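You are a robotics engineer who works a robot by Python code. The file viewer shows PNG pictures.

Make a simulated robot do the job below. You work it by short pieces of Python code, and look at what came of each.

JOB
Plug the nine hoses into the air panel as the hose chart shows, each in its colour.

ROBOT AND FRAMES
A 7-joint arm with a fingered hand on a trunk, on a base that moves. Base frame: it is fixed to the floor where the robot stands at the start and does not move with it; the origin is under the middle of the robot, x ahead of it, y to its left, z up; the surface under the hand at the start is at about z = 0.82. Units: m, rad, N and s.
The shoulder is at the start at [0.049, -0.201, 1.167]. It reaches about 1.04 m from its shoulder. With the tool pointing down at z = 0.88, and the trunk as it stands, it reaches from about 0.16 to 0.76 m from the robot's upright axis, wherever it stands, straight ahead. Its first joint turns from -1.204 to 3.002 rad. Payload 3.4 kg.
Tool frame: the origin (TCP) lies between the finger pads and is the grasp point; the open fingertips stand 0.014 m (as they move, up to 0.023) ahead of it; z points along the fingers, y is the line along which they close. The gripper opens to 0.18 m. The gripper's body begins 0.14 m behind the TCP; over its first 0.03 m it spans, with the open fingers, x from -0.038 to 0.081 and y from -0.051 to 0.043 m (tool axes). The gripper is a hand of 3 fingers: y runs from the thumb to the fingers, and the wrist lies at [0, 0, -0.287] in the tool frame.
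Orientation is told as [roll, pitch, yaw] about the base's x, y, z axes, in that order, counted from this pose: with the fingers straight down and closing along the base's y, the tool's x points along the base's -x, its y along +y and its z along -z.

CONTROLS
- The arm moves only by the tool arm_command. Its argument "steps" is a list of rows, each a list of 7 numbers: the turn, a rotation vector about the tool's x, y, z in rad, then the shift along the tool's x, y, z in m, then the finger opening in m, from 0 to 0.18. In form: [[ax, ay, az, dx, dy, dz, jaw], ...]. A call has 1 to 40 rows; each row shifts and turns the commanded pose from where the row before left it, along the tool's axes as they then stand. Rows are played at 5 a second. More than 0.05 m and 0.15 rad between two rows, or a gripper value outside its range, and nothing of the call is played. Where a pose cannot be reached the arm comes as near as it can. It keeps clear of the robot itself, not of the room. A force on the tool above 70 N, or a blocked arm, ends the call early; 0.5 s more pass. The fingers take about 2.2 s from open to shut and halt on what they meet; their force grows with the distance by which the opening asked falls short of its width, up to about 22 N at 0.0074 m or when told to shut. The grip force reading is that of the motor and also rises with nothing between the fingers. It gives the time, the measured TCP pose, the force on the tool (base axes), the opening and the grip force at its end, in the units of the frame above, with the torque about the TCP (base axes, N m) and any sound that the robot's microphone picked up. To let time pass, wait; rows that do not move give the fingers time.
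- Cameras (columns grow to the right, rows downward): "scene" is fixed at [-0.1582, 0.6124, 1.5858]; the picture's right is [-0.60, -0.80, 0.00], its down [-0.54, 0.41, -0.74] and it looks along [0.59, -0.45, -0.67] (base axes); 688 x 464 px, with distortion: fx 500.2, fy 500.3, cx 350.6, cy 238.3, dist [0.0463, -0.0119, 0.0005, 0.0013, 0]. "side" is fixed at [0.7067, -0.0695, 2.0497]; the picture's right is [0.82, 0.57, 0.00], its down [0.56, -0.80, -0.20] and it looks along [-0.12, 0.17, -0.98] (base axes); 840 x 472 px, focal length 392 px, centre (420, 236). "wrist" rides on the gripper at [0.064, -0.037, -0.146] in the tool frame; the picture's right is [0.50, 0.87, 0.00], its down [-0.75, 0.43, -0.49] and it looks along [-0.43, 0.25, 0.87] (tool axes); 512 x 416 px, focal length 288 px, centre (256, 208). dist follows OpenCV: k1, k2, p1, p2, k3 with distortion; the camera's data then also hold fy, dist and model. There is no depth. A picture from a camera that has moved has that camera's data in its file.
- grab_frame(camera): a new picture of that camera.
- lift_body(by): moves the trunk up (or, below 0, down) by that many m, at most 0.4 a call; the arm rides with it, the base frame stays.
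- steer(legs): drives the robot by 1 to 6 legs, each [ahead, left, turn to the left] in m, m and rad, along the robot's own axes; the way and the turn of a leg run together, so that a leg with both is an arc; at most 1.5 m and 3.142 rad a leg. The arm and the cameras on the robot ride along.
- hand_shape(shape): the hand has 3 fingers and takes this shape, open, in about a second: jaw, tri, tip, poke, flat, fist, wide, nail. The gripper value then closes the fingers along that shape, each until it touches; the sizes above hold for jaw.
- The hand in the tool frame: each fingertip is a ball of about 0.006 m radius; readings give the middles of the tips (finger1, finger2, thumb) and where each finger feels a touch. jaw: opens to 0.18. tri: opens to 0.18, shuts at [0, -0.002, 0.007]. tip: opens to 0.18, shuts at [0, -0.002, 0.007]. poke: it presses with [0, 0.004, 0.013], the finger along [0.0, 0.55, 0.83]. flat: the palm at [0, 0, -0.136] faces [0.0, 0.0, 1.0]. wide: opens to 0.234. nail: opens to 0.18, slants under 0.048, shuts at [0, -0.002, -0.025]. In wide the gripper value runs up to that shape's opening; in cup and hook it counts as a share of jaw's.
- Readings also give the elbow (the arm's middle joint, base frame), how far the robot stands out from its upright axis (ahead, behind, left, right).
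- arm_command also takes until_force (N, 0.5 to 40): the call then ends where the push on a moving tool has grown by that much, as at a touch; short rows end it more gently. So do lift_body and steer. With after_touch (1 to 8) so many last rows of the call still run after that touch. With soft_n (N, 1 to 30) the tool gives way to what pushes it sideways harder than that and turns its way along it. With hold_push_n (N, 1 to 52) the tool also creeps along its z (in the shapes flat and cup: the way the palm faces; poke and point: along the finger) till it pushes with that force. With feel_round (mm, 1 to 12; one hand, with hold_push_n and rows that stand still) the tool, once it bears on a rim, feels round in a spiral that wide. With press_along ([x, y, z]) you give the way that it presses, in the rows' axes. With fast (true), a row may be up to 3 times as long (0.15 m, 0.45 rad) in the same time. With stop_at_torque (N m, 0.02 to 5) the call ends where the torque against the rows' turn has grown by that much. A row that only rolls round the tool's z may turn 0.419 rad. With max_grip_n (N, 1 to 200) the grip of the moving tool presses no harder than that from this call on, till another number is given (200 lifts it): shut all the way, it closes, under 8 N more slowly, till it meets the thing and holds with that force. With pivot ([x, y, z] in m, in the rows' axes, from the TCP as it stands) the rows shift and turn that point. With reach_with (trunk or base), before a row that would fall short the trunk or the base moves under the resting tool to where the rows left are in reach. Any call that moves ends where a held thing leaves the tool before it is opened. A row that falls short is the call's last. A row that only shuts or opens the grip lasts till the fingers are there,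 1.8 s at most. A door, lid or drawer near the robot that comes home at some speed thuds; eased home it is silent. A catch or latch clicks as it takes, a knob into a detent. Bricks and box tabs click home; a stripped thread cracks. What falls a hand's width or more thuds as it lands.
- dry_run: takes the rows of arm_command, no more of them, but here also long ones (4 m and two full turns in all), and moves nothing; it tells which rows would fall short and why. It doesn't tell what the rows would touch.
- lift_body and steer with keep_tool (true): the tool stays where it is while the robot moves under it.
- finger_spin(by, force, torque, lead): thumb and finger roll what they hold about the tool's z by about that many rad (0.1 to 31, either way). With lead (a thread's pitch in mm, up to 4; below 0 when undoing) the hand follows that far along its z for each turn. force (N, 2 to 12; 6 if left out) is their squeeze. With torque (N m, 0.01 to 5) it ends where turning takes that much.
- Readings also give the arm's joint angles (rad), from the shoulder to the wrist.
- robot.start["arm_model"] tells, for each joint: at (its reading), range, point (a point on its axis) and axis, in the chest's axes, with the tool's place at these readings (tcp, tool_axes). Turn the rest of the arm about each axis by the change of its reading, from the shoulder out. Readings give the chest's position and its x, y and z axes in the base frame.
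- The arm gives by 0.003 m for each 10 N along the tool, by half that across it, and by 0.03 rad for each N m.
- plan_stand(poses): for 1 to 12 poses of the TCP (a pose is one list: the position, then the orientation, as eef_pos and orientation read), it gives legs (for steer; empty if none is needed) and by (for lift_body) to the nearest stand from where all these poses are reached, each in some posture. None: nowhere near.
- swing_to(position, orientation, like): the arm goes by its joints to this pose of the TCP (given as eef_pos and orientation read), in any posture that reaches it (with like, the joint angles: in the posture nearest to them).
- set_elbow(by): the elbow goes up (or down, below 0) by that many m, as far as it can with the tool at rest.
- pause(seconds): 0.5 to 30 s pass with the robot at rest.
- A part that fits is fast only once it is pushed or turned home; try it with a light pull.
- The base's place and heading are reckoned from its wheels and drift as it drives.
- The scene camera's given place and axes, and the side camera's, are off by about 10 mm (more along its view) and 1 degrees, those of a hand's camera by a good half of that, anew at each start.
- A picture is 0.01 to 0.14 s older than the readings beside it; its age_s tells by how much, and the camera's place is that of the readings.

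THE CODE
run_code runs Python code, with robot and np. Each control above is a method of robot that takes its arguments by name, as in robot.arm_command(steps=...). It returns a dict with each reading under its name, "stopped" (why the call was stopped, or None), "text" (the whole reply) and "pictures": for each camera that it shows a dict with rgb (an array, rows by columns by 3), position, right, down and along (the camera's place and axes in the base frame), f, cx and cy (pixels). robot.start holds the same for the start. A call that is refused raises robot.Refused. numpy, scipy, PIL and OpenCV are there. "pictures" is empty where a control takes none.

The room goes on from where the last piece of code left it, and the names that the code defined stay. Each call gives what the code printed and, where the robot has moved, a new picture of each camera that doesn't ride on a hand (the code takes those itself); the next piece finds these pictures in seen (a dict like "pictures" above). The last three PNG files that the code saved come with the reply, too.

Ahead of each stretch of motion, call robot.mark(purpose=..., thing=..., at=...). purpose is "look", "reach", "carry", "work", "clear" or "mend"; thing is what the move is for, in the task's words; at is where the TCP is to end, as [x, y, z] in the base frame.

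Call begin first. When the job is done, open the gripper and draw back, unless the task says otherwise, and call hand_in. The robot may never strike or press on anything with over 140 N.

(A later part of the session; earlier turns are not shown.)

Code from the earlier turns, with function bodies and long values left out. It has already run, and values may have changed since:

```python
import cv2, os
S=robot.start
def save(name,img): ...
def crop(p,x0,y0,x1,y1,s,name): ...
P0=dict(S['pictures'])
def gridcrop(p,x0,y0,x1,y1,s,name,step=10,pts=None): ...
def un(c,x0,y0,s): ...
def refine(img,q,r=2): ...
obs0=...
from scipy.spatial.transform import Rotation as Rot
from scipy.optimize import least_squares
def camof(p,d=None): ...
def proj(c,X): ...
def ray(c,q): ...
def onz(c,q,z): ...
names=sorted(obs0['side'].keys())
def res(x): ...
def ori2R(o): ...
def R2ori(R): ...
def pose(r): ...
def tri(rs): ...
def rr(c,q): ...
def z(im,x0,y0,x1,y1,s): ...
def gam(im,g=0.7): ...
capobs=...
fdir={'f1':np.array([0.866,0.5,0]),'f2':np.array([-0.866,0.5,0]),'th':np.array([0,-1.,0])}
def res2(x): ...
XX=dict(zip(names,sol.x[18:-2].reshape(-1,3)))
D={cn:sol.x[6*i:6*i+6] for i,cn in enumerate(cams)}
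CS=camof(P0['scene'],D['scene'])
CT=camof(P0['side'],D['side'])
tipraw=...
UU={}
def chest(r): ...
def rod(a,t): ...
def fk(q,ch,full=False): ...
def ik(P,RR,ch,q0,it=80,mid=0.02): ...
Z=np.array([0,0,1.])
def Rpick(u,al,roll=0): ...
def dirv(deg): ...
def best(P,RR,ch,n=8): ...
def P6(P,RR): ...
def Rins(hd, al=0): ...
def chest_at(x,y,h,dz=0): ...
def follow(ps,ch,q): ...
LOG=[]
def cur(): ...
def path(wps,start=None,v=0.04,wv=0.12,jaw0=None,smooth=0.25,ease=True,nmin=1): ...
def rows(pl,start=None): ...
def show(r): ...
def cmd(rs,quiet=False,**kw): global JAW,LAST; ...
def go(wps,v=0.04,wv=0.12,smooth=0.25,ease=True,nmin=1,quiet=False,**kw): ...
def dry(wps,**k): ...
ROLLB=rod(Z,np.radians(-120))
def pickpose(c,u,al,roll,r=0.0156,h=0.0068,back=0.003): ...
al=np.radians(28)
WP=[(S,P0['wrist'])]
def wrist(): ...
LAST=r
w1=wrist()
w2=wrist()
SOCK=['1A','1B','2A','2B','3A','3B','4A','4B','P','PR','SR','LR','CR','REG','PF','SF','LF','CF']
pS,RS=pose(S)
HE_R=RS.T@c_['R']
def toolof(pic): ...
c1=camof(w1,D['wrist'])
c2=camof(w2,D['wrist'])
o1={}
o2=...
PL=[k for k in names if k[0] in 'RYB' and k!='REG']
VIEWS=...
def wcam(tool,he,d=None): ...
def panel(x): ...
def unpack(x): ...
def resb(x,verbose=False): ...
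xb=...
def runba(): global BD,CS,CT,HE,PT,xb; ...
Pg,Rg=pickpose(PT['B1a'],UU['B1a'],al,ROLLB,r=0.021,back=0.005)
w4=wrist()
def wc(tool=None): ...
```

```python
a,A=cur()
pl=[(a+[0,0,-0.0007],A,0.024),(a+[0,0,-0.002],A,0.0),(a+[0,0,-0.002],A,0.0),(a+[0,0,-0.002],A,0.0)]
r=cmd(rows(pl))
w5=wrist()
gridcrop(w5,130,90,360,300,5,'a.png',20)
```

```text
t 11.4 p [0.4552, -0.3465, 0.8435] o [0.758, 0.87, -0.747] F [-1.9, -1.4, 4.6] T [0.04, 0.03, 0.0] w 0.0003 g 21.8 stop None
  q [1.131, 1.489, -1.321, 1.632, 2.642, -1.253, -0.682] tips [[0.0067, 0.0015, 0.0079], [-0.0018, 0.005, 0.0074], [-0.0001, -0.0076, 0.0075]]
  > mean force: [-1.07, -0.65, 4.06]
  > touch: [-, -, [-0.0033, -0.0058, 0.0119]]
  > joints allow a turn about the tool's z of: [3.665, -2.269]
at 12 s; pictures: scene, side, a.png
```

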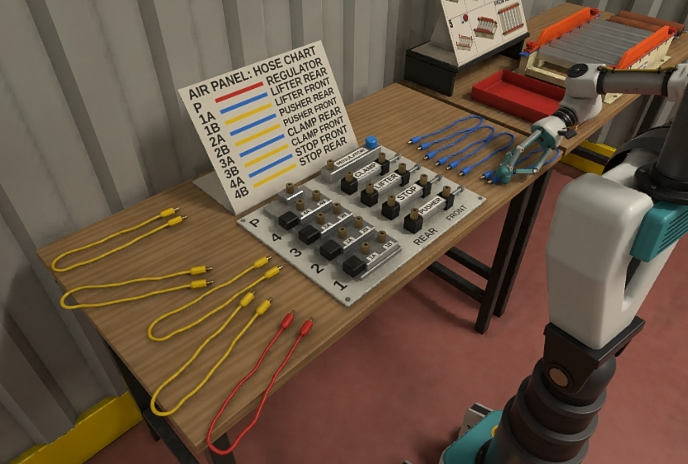

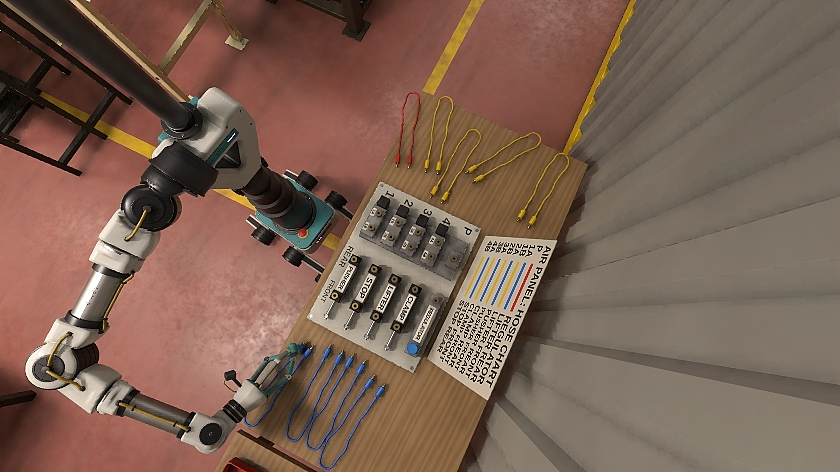

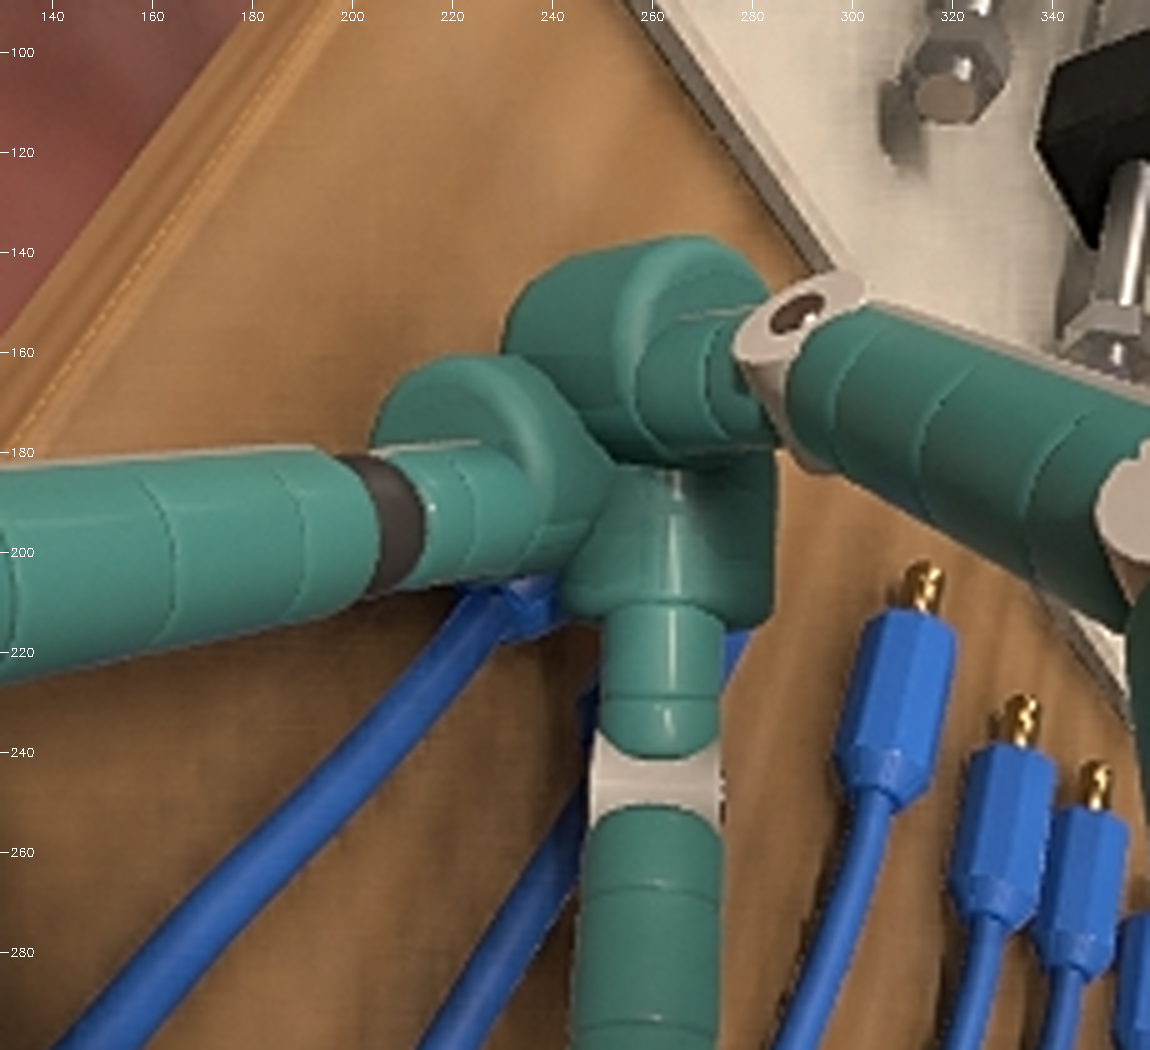

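```python
def tipsw(r=None):
    r=r or LAST;a,A=pose(r);return a+np.array(r['fingertips'])@A.T
print(tipsw())
a,A=cur();print('touch now',a+A@[-0.0033,-0.0058,0.0119]);a,A=pose(LOG[-2]);print('touch before',a+A@[-0.0299,0.0211,-0.0011])
pts=[PT[k+s_] for k in ['B1a','B1b'] for s_ in('t','e')]
gridcrop(seen['scene'],465,135,555,205,14,'a.png',10,[proj(CS,x) for x in pts]+list(proj(CS,tipsw())))
gridcrop(seen['side'],265,330,335,390,16,'b.png',10,[proj(CT,x) for x in pts]+list(proj(CT,tipsw())))
gridcrop(gam(w5['rgb']),170,130,320,270,8,'c.png',10,[proj(wc(),x) for x in pts]+list(proj(wc(),tipsw())))
print(LAST['text']);print(LAST.keys())
```

```text
[[ 0.4538 -0.3363  0.8456]
 [ 0.4609 -0.3399  0.8409]
 [ 0.449  -0.3413  0.8365]]
touch now [ 0.4524 -0.3385  0.8328]
touch before [ 0.4882 -0.3562  0.8323]
clock: 11.4
eef_pos: [0.4552, -0.3465, 0.8435]
orientation: [0.758, 0.87, -0.747]
contact_force: [-1.9, -1.4, 4.6]
mean force: [-1.07, -0.65, 4.06]
wrist_torque: [0.04, 0.03, 0.0]
gripper_width: 0.0003
grasp_force: 21.8
shape: tri
fingertips: [[0.0067, 0.0015, 0.0079], [-0.0018, 0.005, 0.0074], [-0.0001, -0.0076, 0.0075]]
touch: [-, -, [-0.0033, -0.0058, 0.0119]]
joint angles: [1.131, 1.489, -1.321, 1.632, 2.642, -1.253, -0.682]
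elbow: [0.1075, -0.5854, 1.1413]
joints allow a turn about the tool's z of: [3.665, -2.269]
trunk travel left (down, up): [-0.274, 0.268]
robot x, y, heading: [0.0011, 0.001, 0.001]
stands out: [0.507, 0.256, 0.237, 0.662]
chest position: [0.0309, -0.008, 1.168]
chest axes: [[0.9952, 0.0006, -0.0981], [0.0001, 1.0, 0.0064], [0.0981, -0.0063, 0.9952]]
dict_keys(['stopped', 'text', 'clock', 'eef_pos', 'orientation', 'contact_force', 'mean force', 'wrist_torque', 'gripper_width', 'grasp_force', 'shape', 'fingertips', 'touch', 'joint angles', 'elbow', "joints allow a turn about the tool's z of", 'trunk travel left (down, up)', 'robot x, y, heading', 'stands out', 'chest position', 'chest axes', 'pictures'])
at 12 s; pictures: a.png, b.png, c.png
```

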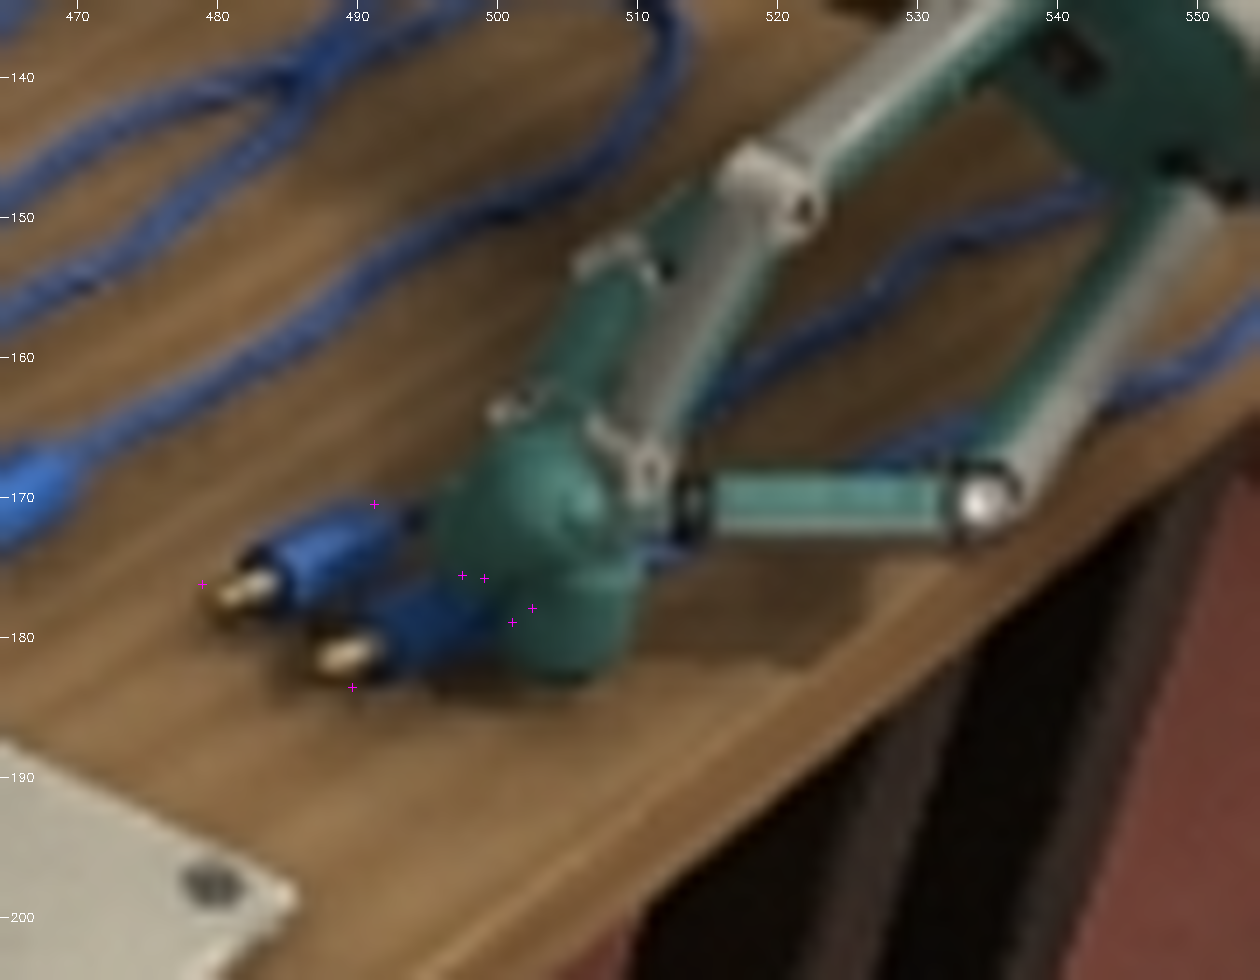

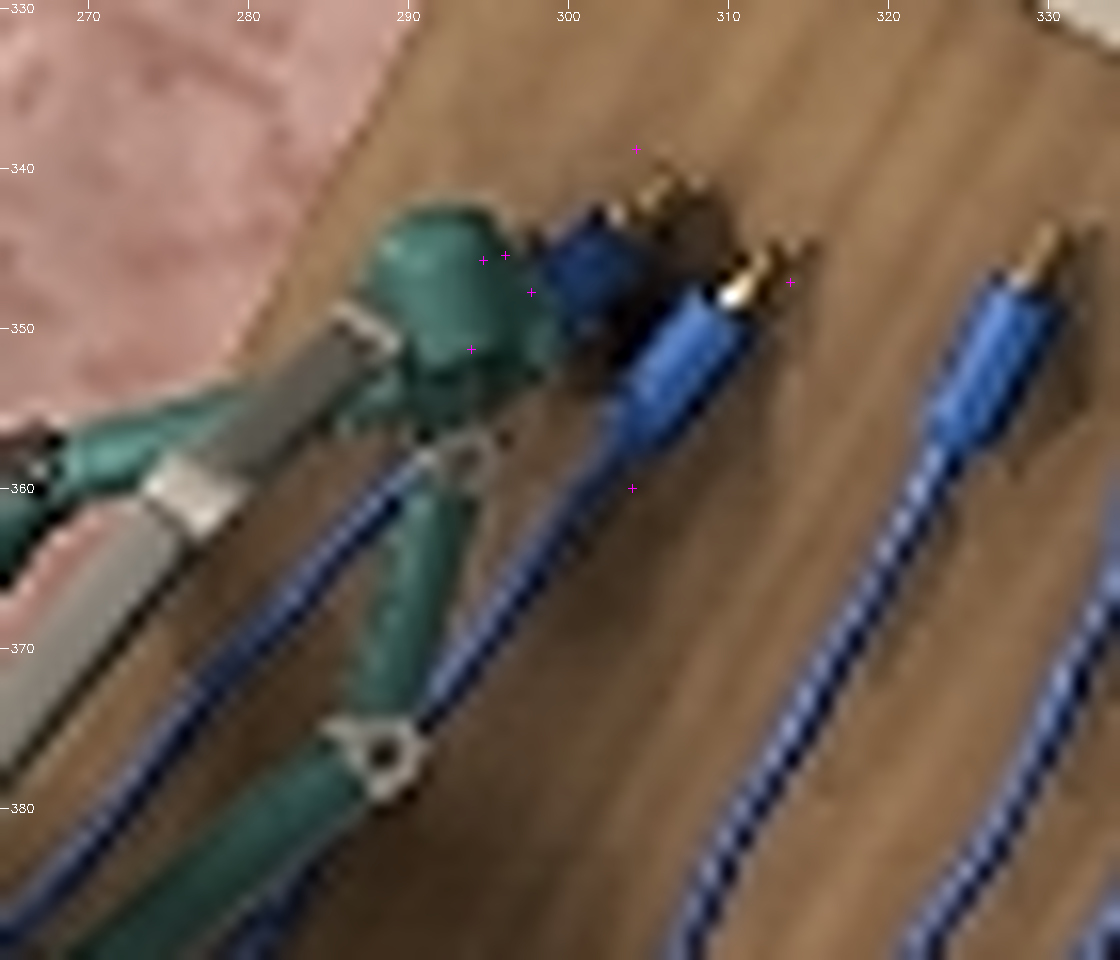

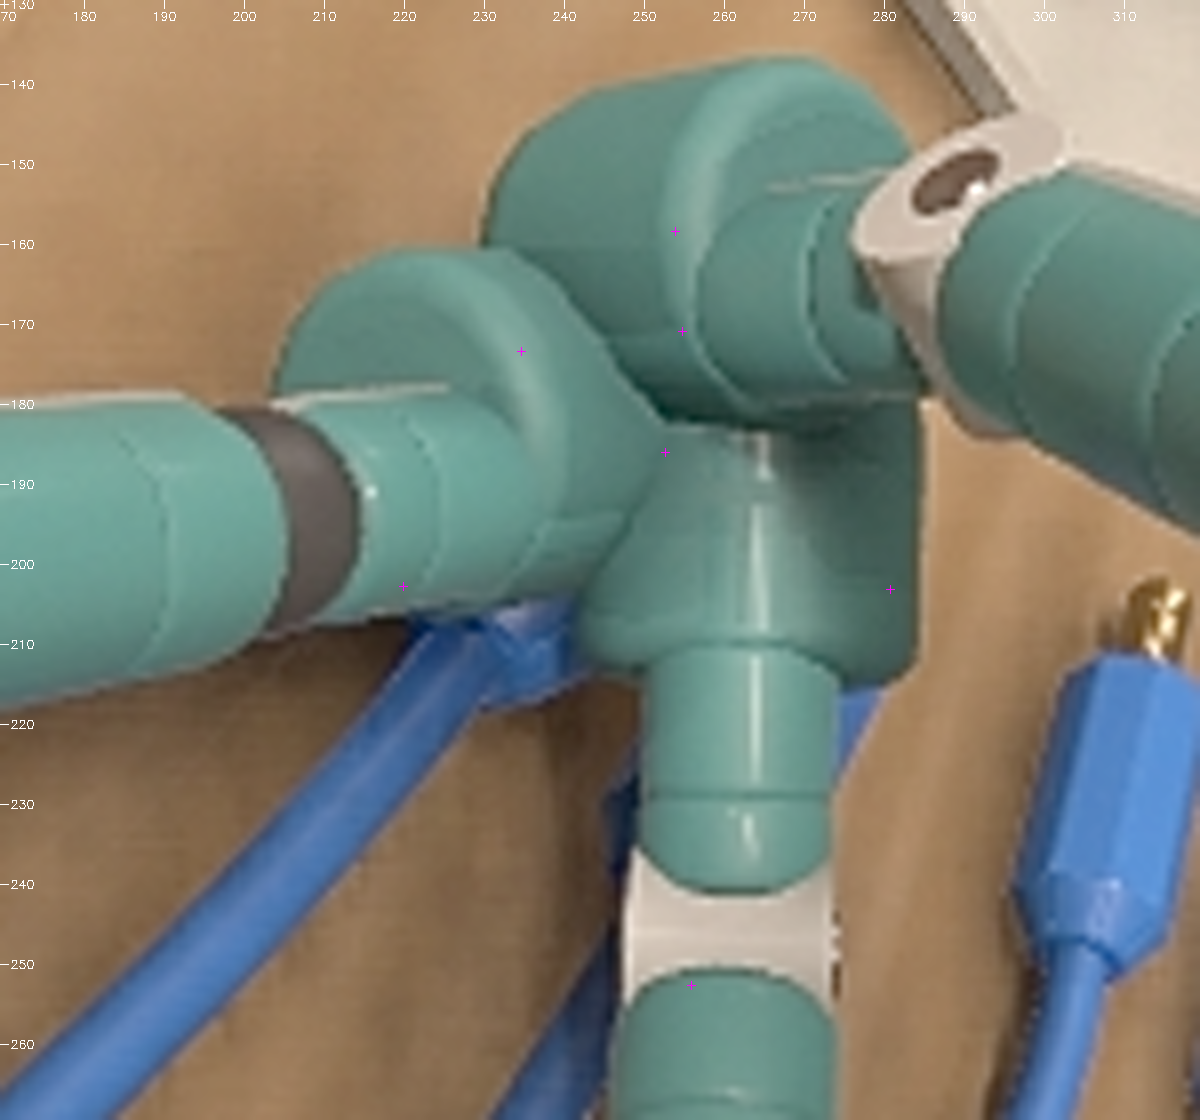

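```python
al=np.radians(47)
cB=np.array([0.4645,-0.340,0.8293])
Pg,Rg=pickpose(cB,dirv(84),al,ROLLB,r=0.02,back=0.009)
robot.mark(purpose='mend',thing='blue hose 1, first plug: grip anew',at=[float(x) for x in Pg])
a,A=cur()
go([(a+[0,0,0.012],A,0.0),(Pg+[0,0,0.022],Rg,0.028)],v=0.015,wv=0.1)
w6=wrist()
gridcrop(w6,150,110,340,290,6,'a.png',10,[proj(wc(),x) for x in pts])
```

```text
t 12.6 p [0.4553, -0.3453, 0.8414] o [0.753, 0.871, -0.751] F [0.1, 0.5, 1.2] T [0.02, 0.04, -0.03] w 0.0003 g 22.2 stop stopped in row 1: the held thing left the tool; the commanded pose is now the measured one
  q [1.127, 1.489, -1.319, 1.635, 2.641, -1.246, -0.684] tips [[0.0009, -0.0127, 0.0051], [0.0164, 0.0019, 0.0022], [-0.0001, 0.0059, 0.0042]]
  > joints allow a turn about the tool's z of: [3.665, -2.269]
  > stopped in row 1: the held thing left the tool; the commanded pose is now the measured one
  rows 7 err mm [ -8.5   1.1 -21.1] rot [ 0.33  -0.027  0.037]
at 13 s; pictures: scene, side, a.png
```

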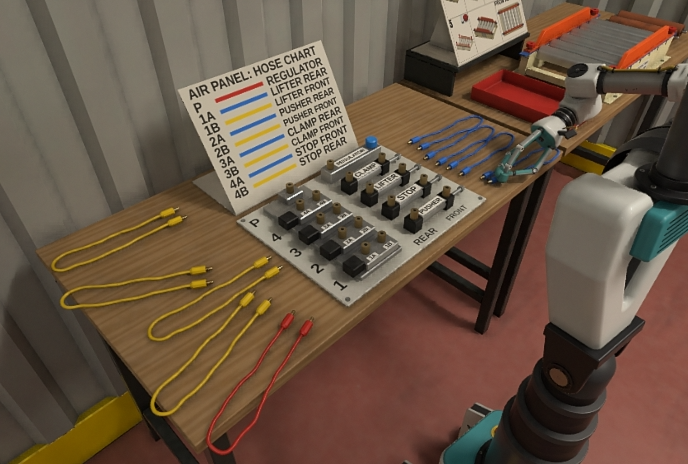

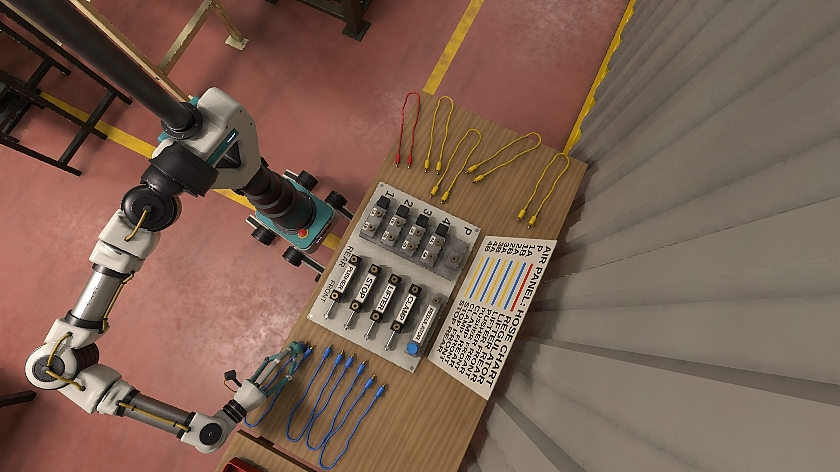

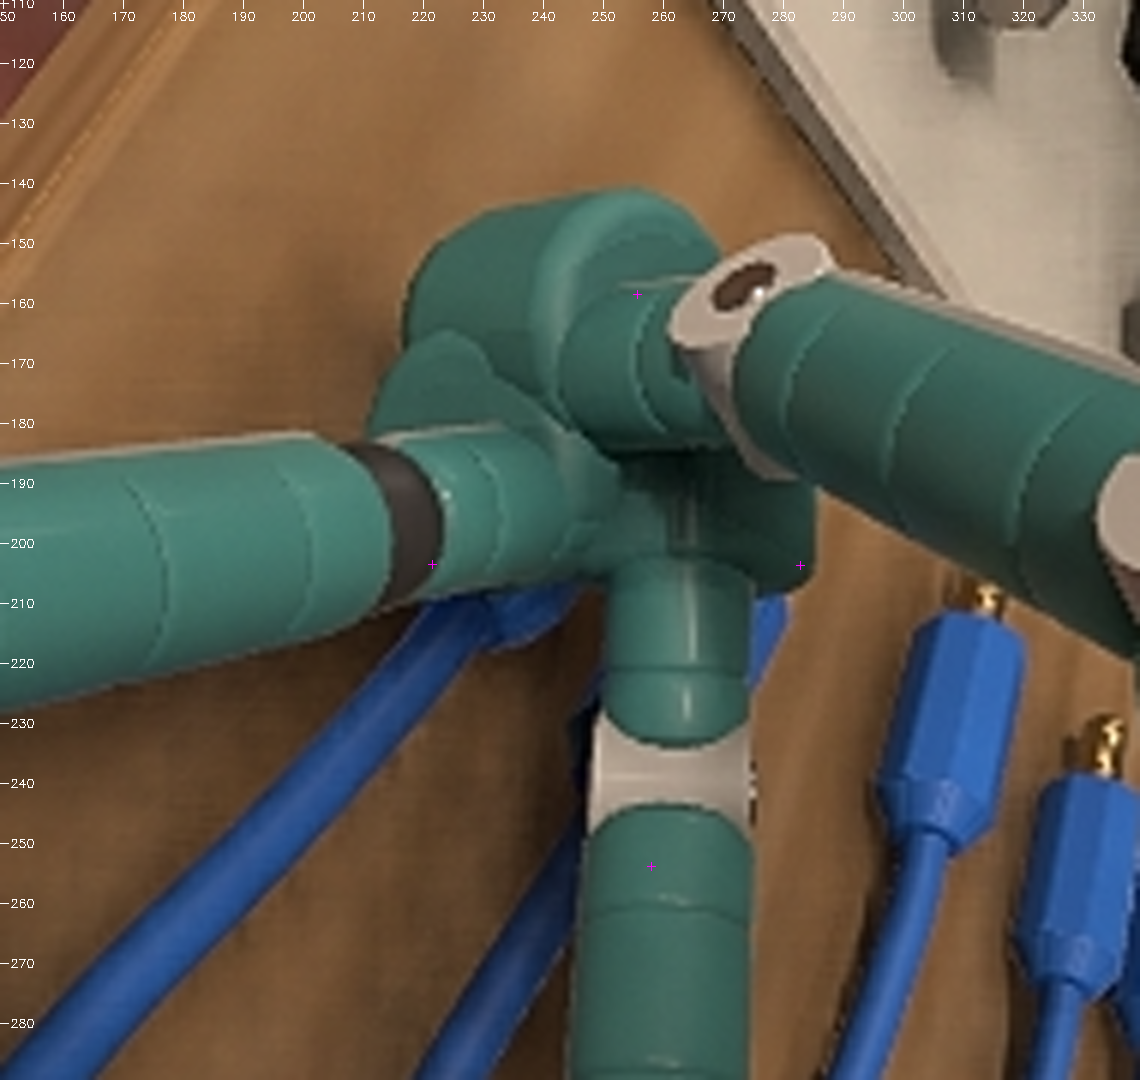

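```python
a,A=cur()
go([(a+[0,0,0.012],A,0.008),(Pg+[0,0,0.022],Rg,0.028)],v=0.015,wv=0.1)
w6=wrist()
gridcrop(w6,150,110,340,290,6,'a.png',10,[proj(wc(),x) for x in pts])
```

```text
t 17.4 p [0.4645, -0.3477, 0.8638] o [0.437, 0.632, -1.007] F [-0.8, -0.2, -0.5] T [-0.01, 0.01, 0.0] w 0.0291 g 0.1 stop None
  q [1.216, 1.553, -1.236, 1.923, 2.236, -1.171, -0.236] tips [[0.0171, 0.011, 0.0077], [-0.0177, 0.0104, 0.007], [-0.0002, -0.0212, 0.0071]]
  > joints allow a turn about the tool's z of: [3.142, -2.618]
  rows 7 err mm [ 0.7 -1.3  1.3] rot [ 0. -0. -0.]
at 17 s; pictures: scene, side, a.png
```

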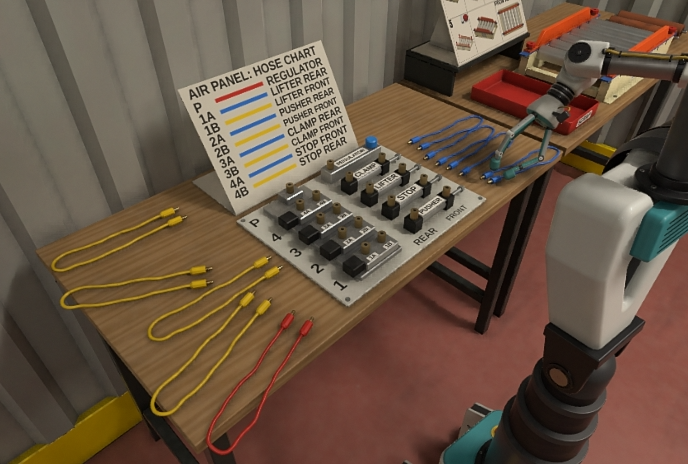

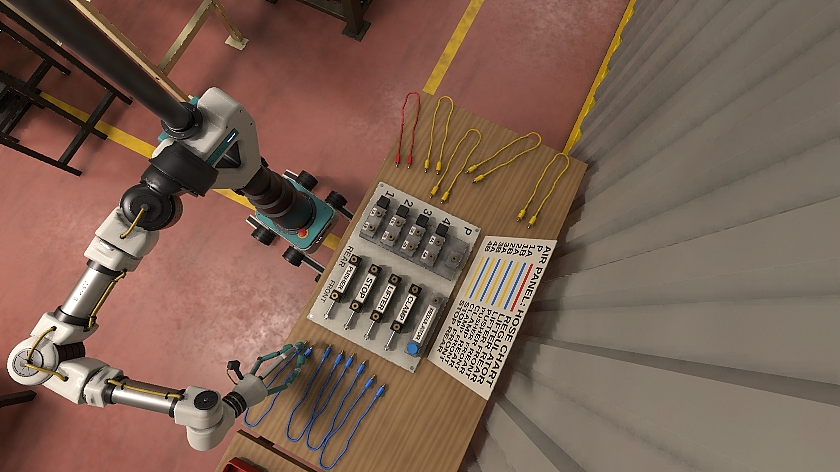

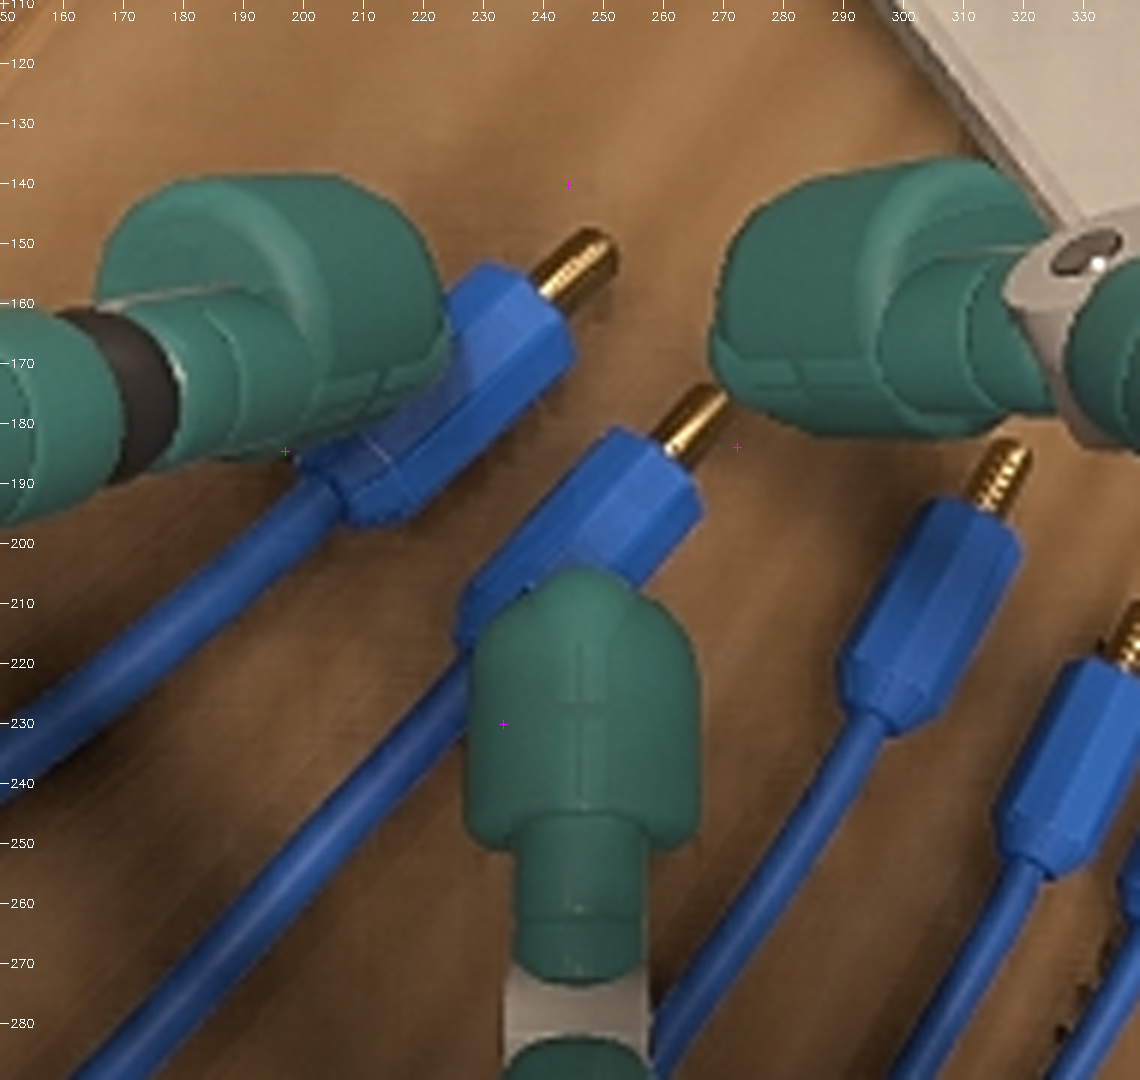

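```python
def chroma(img):
    f=img.astype(np.float32);s=f.sum(2)+12;return f[...,0]/s,f[...,1]/s,f[...,2]/s,s
def prob(img,col):
    r,g,b,s=chroma(img)
    if col=='B': x=((b-r)-0.02)/0.36+0.5
    if col=='B': x=np.minimum(x,((b-g)-0.08)/0.16+0.5)
    if col=='Y': x=((g-b)-0.225)/0.2+0.5;x=np.where(r<0.33,0,x)
    if col=='R': x=((r-g)-0.32)/0.3+0.5
    return np.clip(x,0,1)
def fingmask(img,d=2):
    r,g,b,s=chroma(img);m=((g-r>0.05)&(b-g<0.03)).astype(np.uint8)
    m=cv2.morphologyEx(m,cv2.MORPH_OPEN,np.ones((2,2),np.uint8))
    return cv2.dilate(m,np.ones((2*d+1,2*d+1),np.uint8))>0
DIM=dict(w=0.015,L=0.027,Lc=0.006,rc=0.0042,Lp=0.015,rp=0.003)
def frame(u,roll=0,up=Z):
    u=u/np.linalg.norm(u);e1=np.cross(up,u);e1/=np.linalg.norm(e1);e2=np.cross(u,e1)
    return u,e1*np.cos(roll)+e2*np.sin(roll),-e1*np.sin(roll)+e2*np.cos(roll)
def plugverts(F,u,roll=0,dim=None,up=Z):
    dim=dim or DIM;u,e1,e2=frame(u,roll,up);an=np.radians(22.5+45*np.arange(8))
    ring=np.outer(np.cos(an),e1)+np.outer(np.sin(an),e2);Rr=dim['w']/2/np.cos(np.radians(22.5))
    return np.vstack([F+ring*Rr,F-u*dim['L']+ring*Rr,F-u*(dim['L']+dim['Lc'])+ring*dim['rc']])
def pinverts(F,u,dim=None,up=Z):
    dim=dim or DIM;u,e1,e2=frame(u,0,up);an=np.radians(30*np.arange(12));ring=np.outer(np.cos(an),e1)+np.outer(np.sin(an),e2);rp=dim['rp'];c=F+u*(dim['Lp']-rp)
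    return np.vstack([F+ring*rp]+[c+ring*rp*np.cos(t)+u*rp*np.sin(t) for t in (0,0.4,0.8,1.2,1.57)])
def hull(q): return q[cv2.convexHull(q.astype(np.float32),returnPoints=False)[:,0]]
def sdist(H,G):
    e=np.roll(H,-1,0)-H;n=np.stack([e[:,1],-e[:,0]],1);ln=np.linalg.norm(n,axis=1);ok=ln>1e-6;n=n[ok]/ln[ok,None];H=H[ok]
    if ((H.mean(0)-H[0])@n[0])>0:n=-n
    return (G@n.T-(H*n).sum(1)).max(1)
def prep(img,c,F,u,col,band=5,roll=0,up=Z,occ=None):
    H=hull(proj(c,plugverts(F,u,roll,up=up)));x0,y0=np.maximum(H.min(0)-band-2,0).astype(int);x1,y1=np.minimum(H.max(0)+band+3,[img.shape[1],img.shape[0]]).astype(int)
    yy,xx=np.mgrid[y0:y1,x0:x1];G=np.stack([xx.ravel(),yy.ravel()],1).astype(float)
    if len(G)==0: return G,np.zeros(0)
    sd=sdist(H,G);pr=prob(img,col)[y0:y1,x0:x1].ravel();fm=(fingmask(img) if occ is None else occ)[y0:y1,x0:x1].ravel()
    _,e1,e2=frame(u,0,up);an=np.radians(45*np.arange(8));ring=np.outer(np.cos(an),e1)+np.outer(np.sin(an),e2)
    Hh=hull(proj(c,np.vstack([F-u*0.031+ring*0.004,F-u*0.07+ring*0.008])))
    keep=(np.abs(sd)<band)&~fm&(sdist(Hh,G)>0.5)
    return G[keep],pr[keep]
def silres(c,G,pr,F,u,roll=0,dim=None,soft=0.5,up=Z):
    if len(G)==0:return np.zeros(0)
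    return 1/(1+np.exp(np.clip(sdist(hull(proj(c,plugverts(F,u,roll,dim,up))),G)/soft,-30,30)))-pr
def draw(img,c,plugs,box,s,name=None,pts=None,g=0.8):
    x0,y0,x1,y1=box;im=gam(cv2.resize(img[y0:y1,x0:x1],None,fx=s,fy=s,interpolation=cv2.INTER_CUBIC),g).copy()
    T=lambda q:np.round(((q-[x0,y0])+0.5)*s-0.5).astype(np.int32)
    for pg in plugs:
        F,u=pg[:2];up=Z if abs(u[2])<0.8 else np.array([1.,0,0]);up=pg[3] if len(pg)>3 else up
        cv2.polylines(im,[T(hull(proj(c,plugverts(F,u,pg[2] if len(pg)>2 else 0,up=up)))),T(hull(proj(c,pinverts(F,u,up=up))))],True,(255,0,255),1,cv2.LINE_AA)
    for X in (pts if pts is not None else []):
        cv2.drawMarker(im,tuple(int(v) for v in T(proj(c,X))),(0,255,0),cv2.MARKER_CROSS,11,1)
    st=10 if s>=4 else 20
    for x in range((x0+st-1)//st*st,x1,st):
        X=int((x-x0+0.5)*s); cv2.line(im,(X,0),(X,8),(255,255,255),1); cv2.putText(im,str(x),(X-12,20),0,0.4,(255,255,255),1)
    for y in range((y0+st-1)//st*st,y1,st):
        Y=int((y-y0+0.5)*s); cv2.line(im,(0,Y),(8,Y),(255,255,255),1); cv2.putText(im,str(y),(10,Y+4),0,0.4,(255,255,255),1)
    if name: save(name,im)
    return im
PF_={k:(PT[k]+UU[k]*0.0137,UU[k]) for k in PL}
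stat=['B2a','B2b','B3a','B3b','B4a','B4b']
vw=[(pose(r_),pic) for r_,pic in WP[1:]]
print(len(vw))
data=[]
for i,(tl,pic) in enumerate(vw):
    for k in stat:
        G,pr=prep(pic['rgb'],wc(tl),*PF_[k],'B',band=3)
        if len(G)>150 and pr.mean()>0.35 and pr.mean()<0.65: data.append((i,k,G,pr))
print([(i,k,len(G)) for i,k,G,pr in data])
def rs(x):
    dim=dict(DIM,w=x[0],L=x[1],Lc=x[2],rc=x[3]);zz=x[4];pl=dict(zip(stat,x[5:23].reshape(6,3)));dv=x[23:].reshape(-1,6);r=[]
    for i,k,G,pr in data:
        a,b,h=pl[k];r.append(silres(wcam(vw[i][0],HE,dv[i]),G,pr,np.array([a,b,zz]),np.array([np.cos(h),np.sin(h),0]),dim=dim)/0.4)
    r.append((dv/[.0005,.0005,.0005,.001,.001,.001]).ravel());r.append([(x[3]-0.0042)/0.0005])
    return np.concatenate(r)
x0=np.r_[0.015,0.027,0.006,0.0042,0.8293,np.array([[*PF_[k][0][:2],np.arctan2(UU[k][1],UU[k][0])] for k in stat]).ravel(),np.zeros(6*len(vw))]
s=least_squares(rs,x0,loss='soft_l1',x_scale=0.001,diff_step=None);print(s.x[:5],s.x[5:23].reshape(6,3)-x0[5:23].reshape(6,3),s.x[23:].reshape(-1,6))
DIM.update(w=s.x[0],L=s.x[1],Lc=s.x[2],rc=s.x[3]);zz=s.x[4]
for k,(a,b,h) in zip(stat,s.x[5:23].reshape(6,3)): PF_[k]=(np.array([a,b,zz]),np.array([np.cos(h),np.sin(h),0]))
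draw(w6['rgb'],wcam(vw[-1][0],HE,s.x[-6:]),[PF_[k] for k in stat],(270,170,400,330),8,'a.png')
draw(w1['rgb'],wcam(vw[0][0],HE,s.x[23:29]),[PF_[k] for k in stat],(0,210,110,400),7,'b.png')
```

```text
7
[(0, 'B2b', 430), (0, 'B3a', 531), (0, 'B3b', 499), (0, 'B4a', 504), (0, 'B4b', 492), (1, 'B2a', 212), (1, 'B2b', 479), (1, 'B3a', 443), (1, 'B3b', 418), (1, 'B4a', 419), (1, 'B4b', 411), (2, 'B2a', 584), (2, 'B2b', 549), (2, 'B3a', 506), (2, 'B3b', 486), (2, 'B4a', 481), (2, 'B4b', 468), (3, 'B2a', 589), (3, 'B2b', 548), (3, 'B3a', 512), (3, 'B3b', 494), (3, 'B4a', 486), (3, 'B4b', 470), (4, 'B2a', 587), (4, 'B2b', 559), (4, 'B3b', 356), (5, 'B2a', 594), (6, 'B2a', 607), (6, 'B2b', 557), (6, 'B3a', 519), (6, 'B3b', 493), (6, 'B4a', 473), (6, 'B4b', 457)]
[0.0146 0.0253 0.0056 0.0046 0.8298] [[-0.0005 -0.0005  0.0021]
 [-0.001  -0.0007  0.014 ]
 [-0.0013 -0.0006  0.0279]
 [-0.0013 -0.0003  0.0374]
 [-0.0014 -0.0004  0.0407]
 [-0.0018 -0.0001  0.0233]] [[-0.0003  0.0001 -0.0001 -0.0003  0.0012  0.002 ]
 [-0.0006 -0.0004  0.0002  0.     -0.0014  0.0006]
 [ 0.0001  0.0005  0.0004  0.0174 -0.002  -0.0012]
 [ 0.0005  0.0001 -0.0011  0.0183 -0.0019 -0.0004]
 [ 0.0001  0.0001 -0.0009  0.0007 -0.     -0.0003]
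 [ 0.0007 -0.0002  0.0015  0.0002 -0.0001 -0.0002]
 [-0.0004 -0.0002  0.     -0.0002 -0.0009  0.0001]]
at 17 s; pictures: a.png, b.png
```

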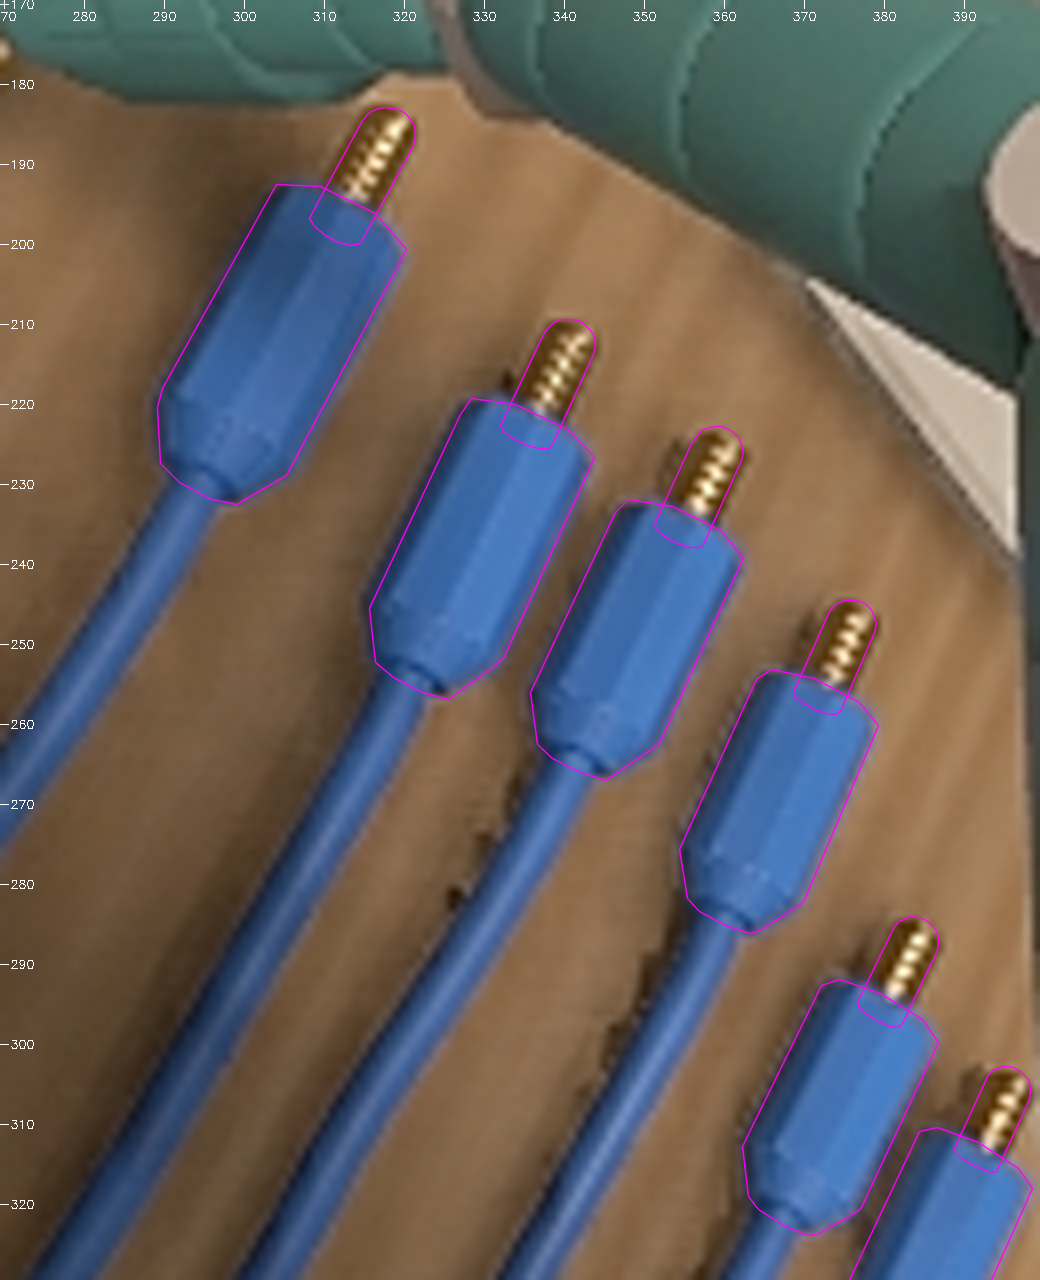

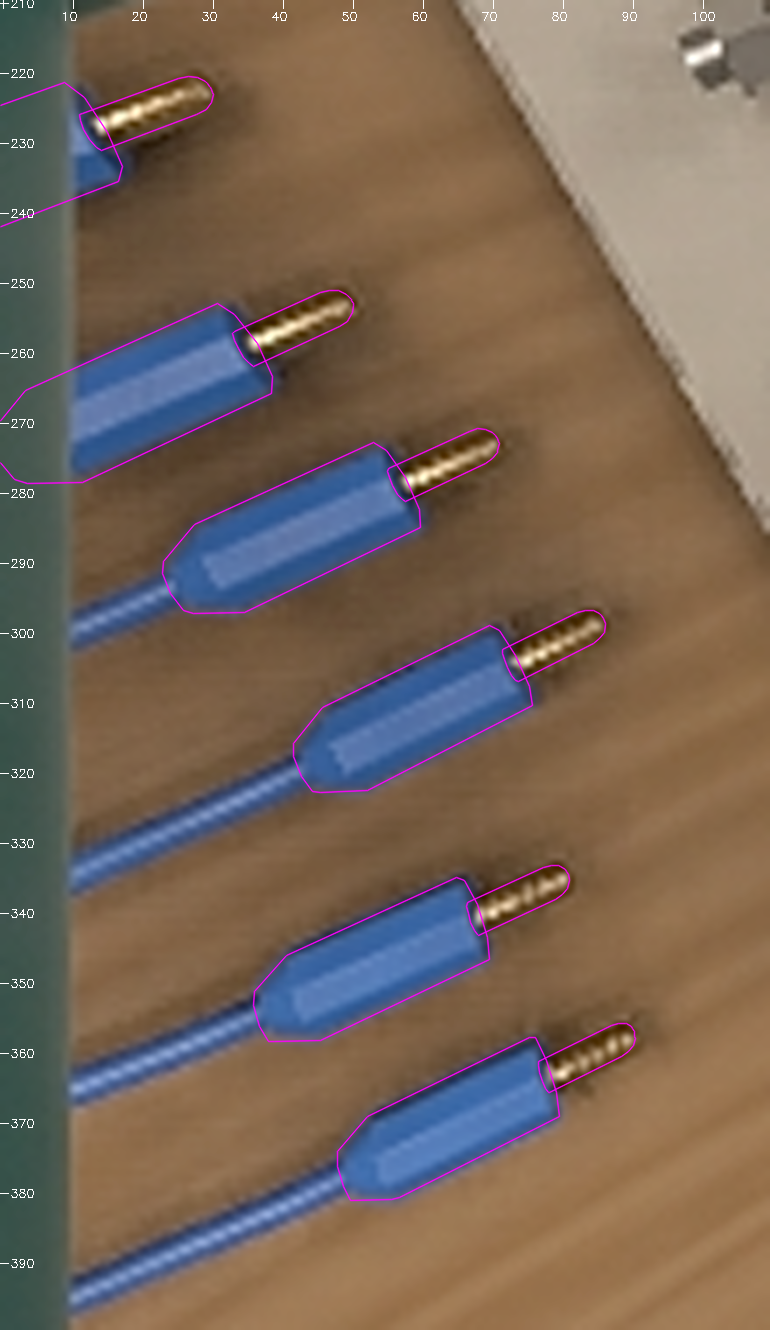

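```python
for r_,pic in WP:
    c_=camof(pic);a,A=pose(r_);print(A.T@(c_['t']-a),Rot.from_matrix((A.T@c_['R'])@HE_R.T).as_rotvec(),pic['age_s'])
ims=[draw(vw[i][1]['rgb'],wc(vw[i][0]),[PF_[k] for k in stat],(210,0,450,330),3,None,[PT[k] for k in SOCK+['s3','s4']]) for i in (2,3,6)]
save('a.png',np.hstack(ims[:2]));save('b.png',ims[2])
```

```text
[ 0.0633 -0.0382 -0.1451] [0. 0. 0.] 0.046
[ 0.0615 -0.0372 -0.1462] [-0.0009  0.0006  0.0003] 0.052
[ 0.0616 -0.0374 -0.146 ] [-0.001  -0.     -0.0004] 0.034
[ 0.0626 -0.0364 -0.1473] [-0.0011 -0.0025  0.0023] 0.029
[ 0.0619 -0.0365 -0.1459] [-0.0022 -0.0003  0.0015] 0.05
[ 0.0608 -0.0372 -0.1448] [-0.003  -0.0009  0.0037] 0.038
[ 0.062  -0.0367 -0.1464] [-0.0053 -0.0003  0.0005] 0.043
[ 0.064  -0.0382 -0.1446] [-0.0039  0.0001  0.001 ] 0.034
at 17 s; pictures: a.png, b.png
```

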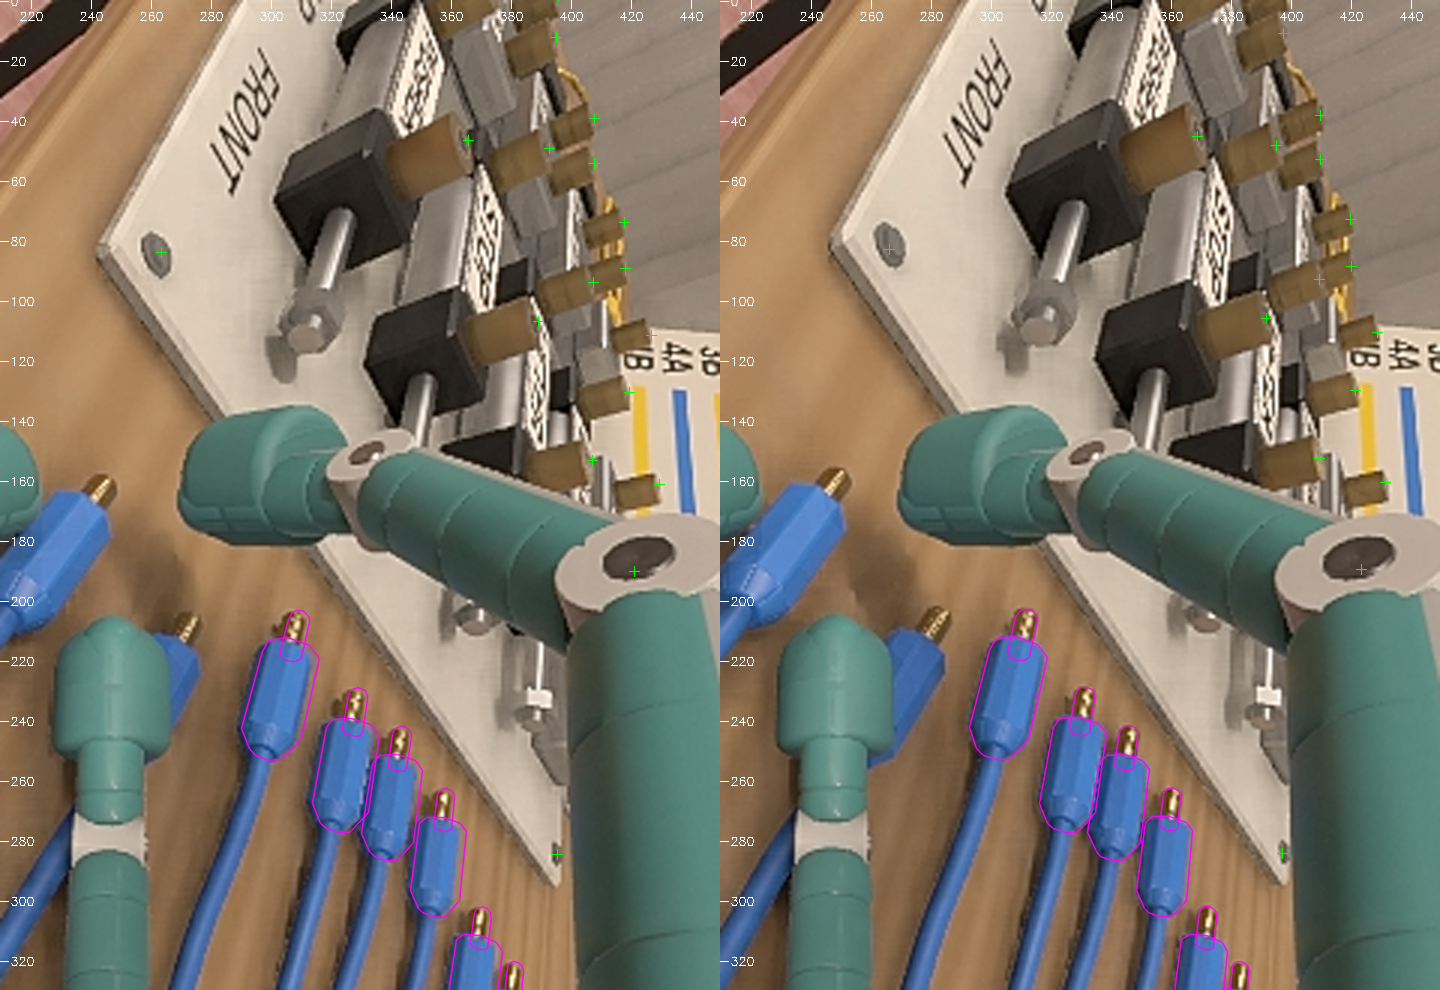

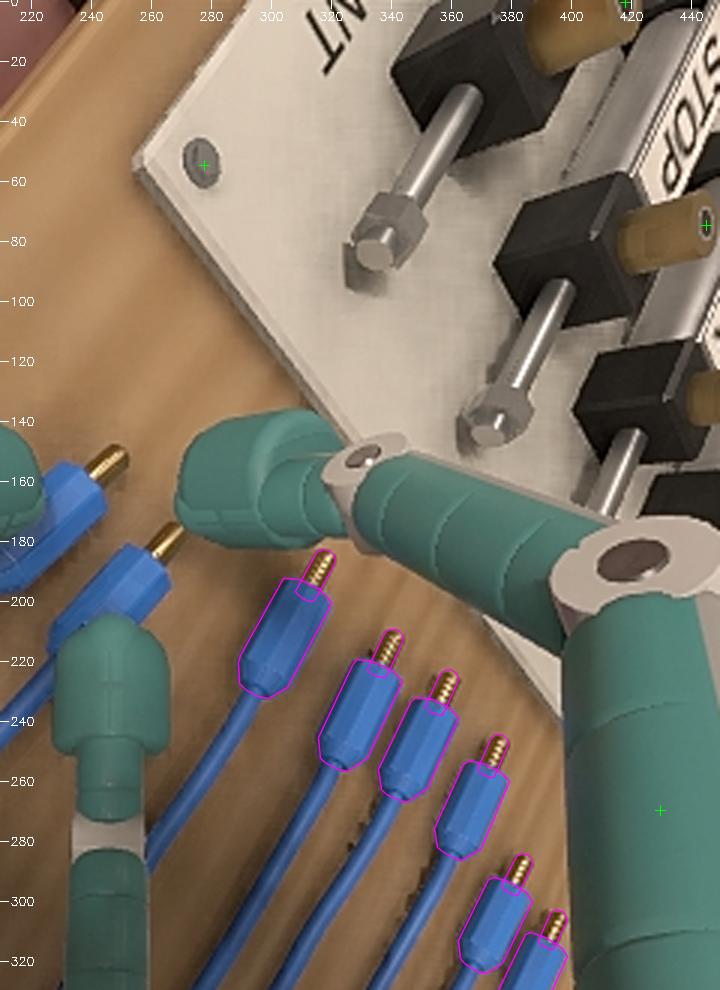

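```python
ZP=0.8296;ZT=ZP-0.007
def fitflat(img,c,F,u,col,zp=None,n=3,bands=(8,5,3)):
    zp=ZP if zp is None else zp
    x=np.array([F[0],F[1],np.arctan2(u[1],u[0])]);mk=lambda x:(np.array([x[0],x[1],zp]),np.array([np.cos(x[2]),np.sin(x[2]),0]))
    for b,soft in zip(bands,(1.5,0.8,0.5)):
        G,pr=prep(img,c,*mk(x),col,band=b)
        s=least_squares(lambda y:silres(c,G,pr,*mk(y),soft=soft),x,loss='soft_l1',f_scale=0.3,x_scale=[.001,.001,.05]);x=s.x
    return mk(x)+(np.sqrt(np.mean(s.fun**2)),)
def fromtip(c,qt,qe,zp=None):
    zp=ZP if zp is None else zp
    t=onz(c,qt,zp);e=onz(c,qe,zp);u=(t-e)/np.linalg.norm(t-e);return (t+e)/2+u*0.008,u
def hd(u): return round(float(np.degrees(np.arctan2(u[1],u[0]))),1)
for k,qt,qe in [('B1a',(251,149),(203,192)),('B1b',(270,174),(230,217))]:
    F,u,e=fitflat(w6['rgb'],wc(),*fromtip(wc(),qt,qe),'B',bands=(4,3,3));PF_[k]=(F,u);print(k,F,hd(u),e)
draw(w6['rgb'],wc(),[PF_[k] for k in ['B1a','B1b']],(170,130,320,270),8,'a.png',list(tipsw()))
print(tipsw())
```

```text
B1a [ 0.4651 -0.3262  0.8296] 84.2 0.13155484063278727
B1b [ 0.4905 -0.3257  0.8296] 87.9 0.14327714846954667
[[ 0.4676 -0.3278  0.872 ]
 [ 0.482  -0.3522  0.8518]
 [ 0.446  -0.3488  0.8513]]
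at 17 s; pictures: a.png
```

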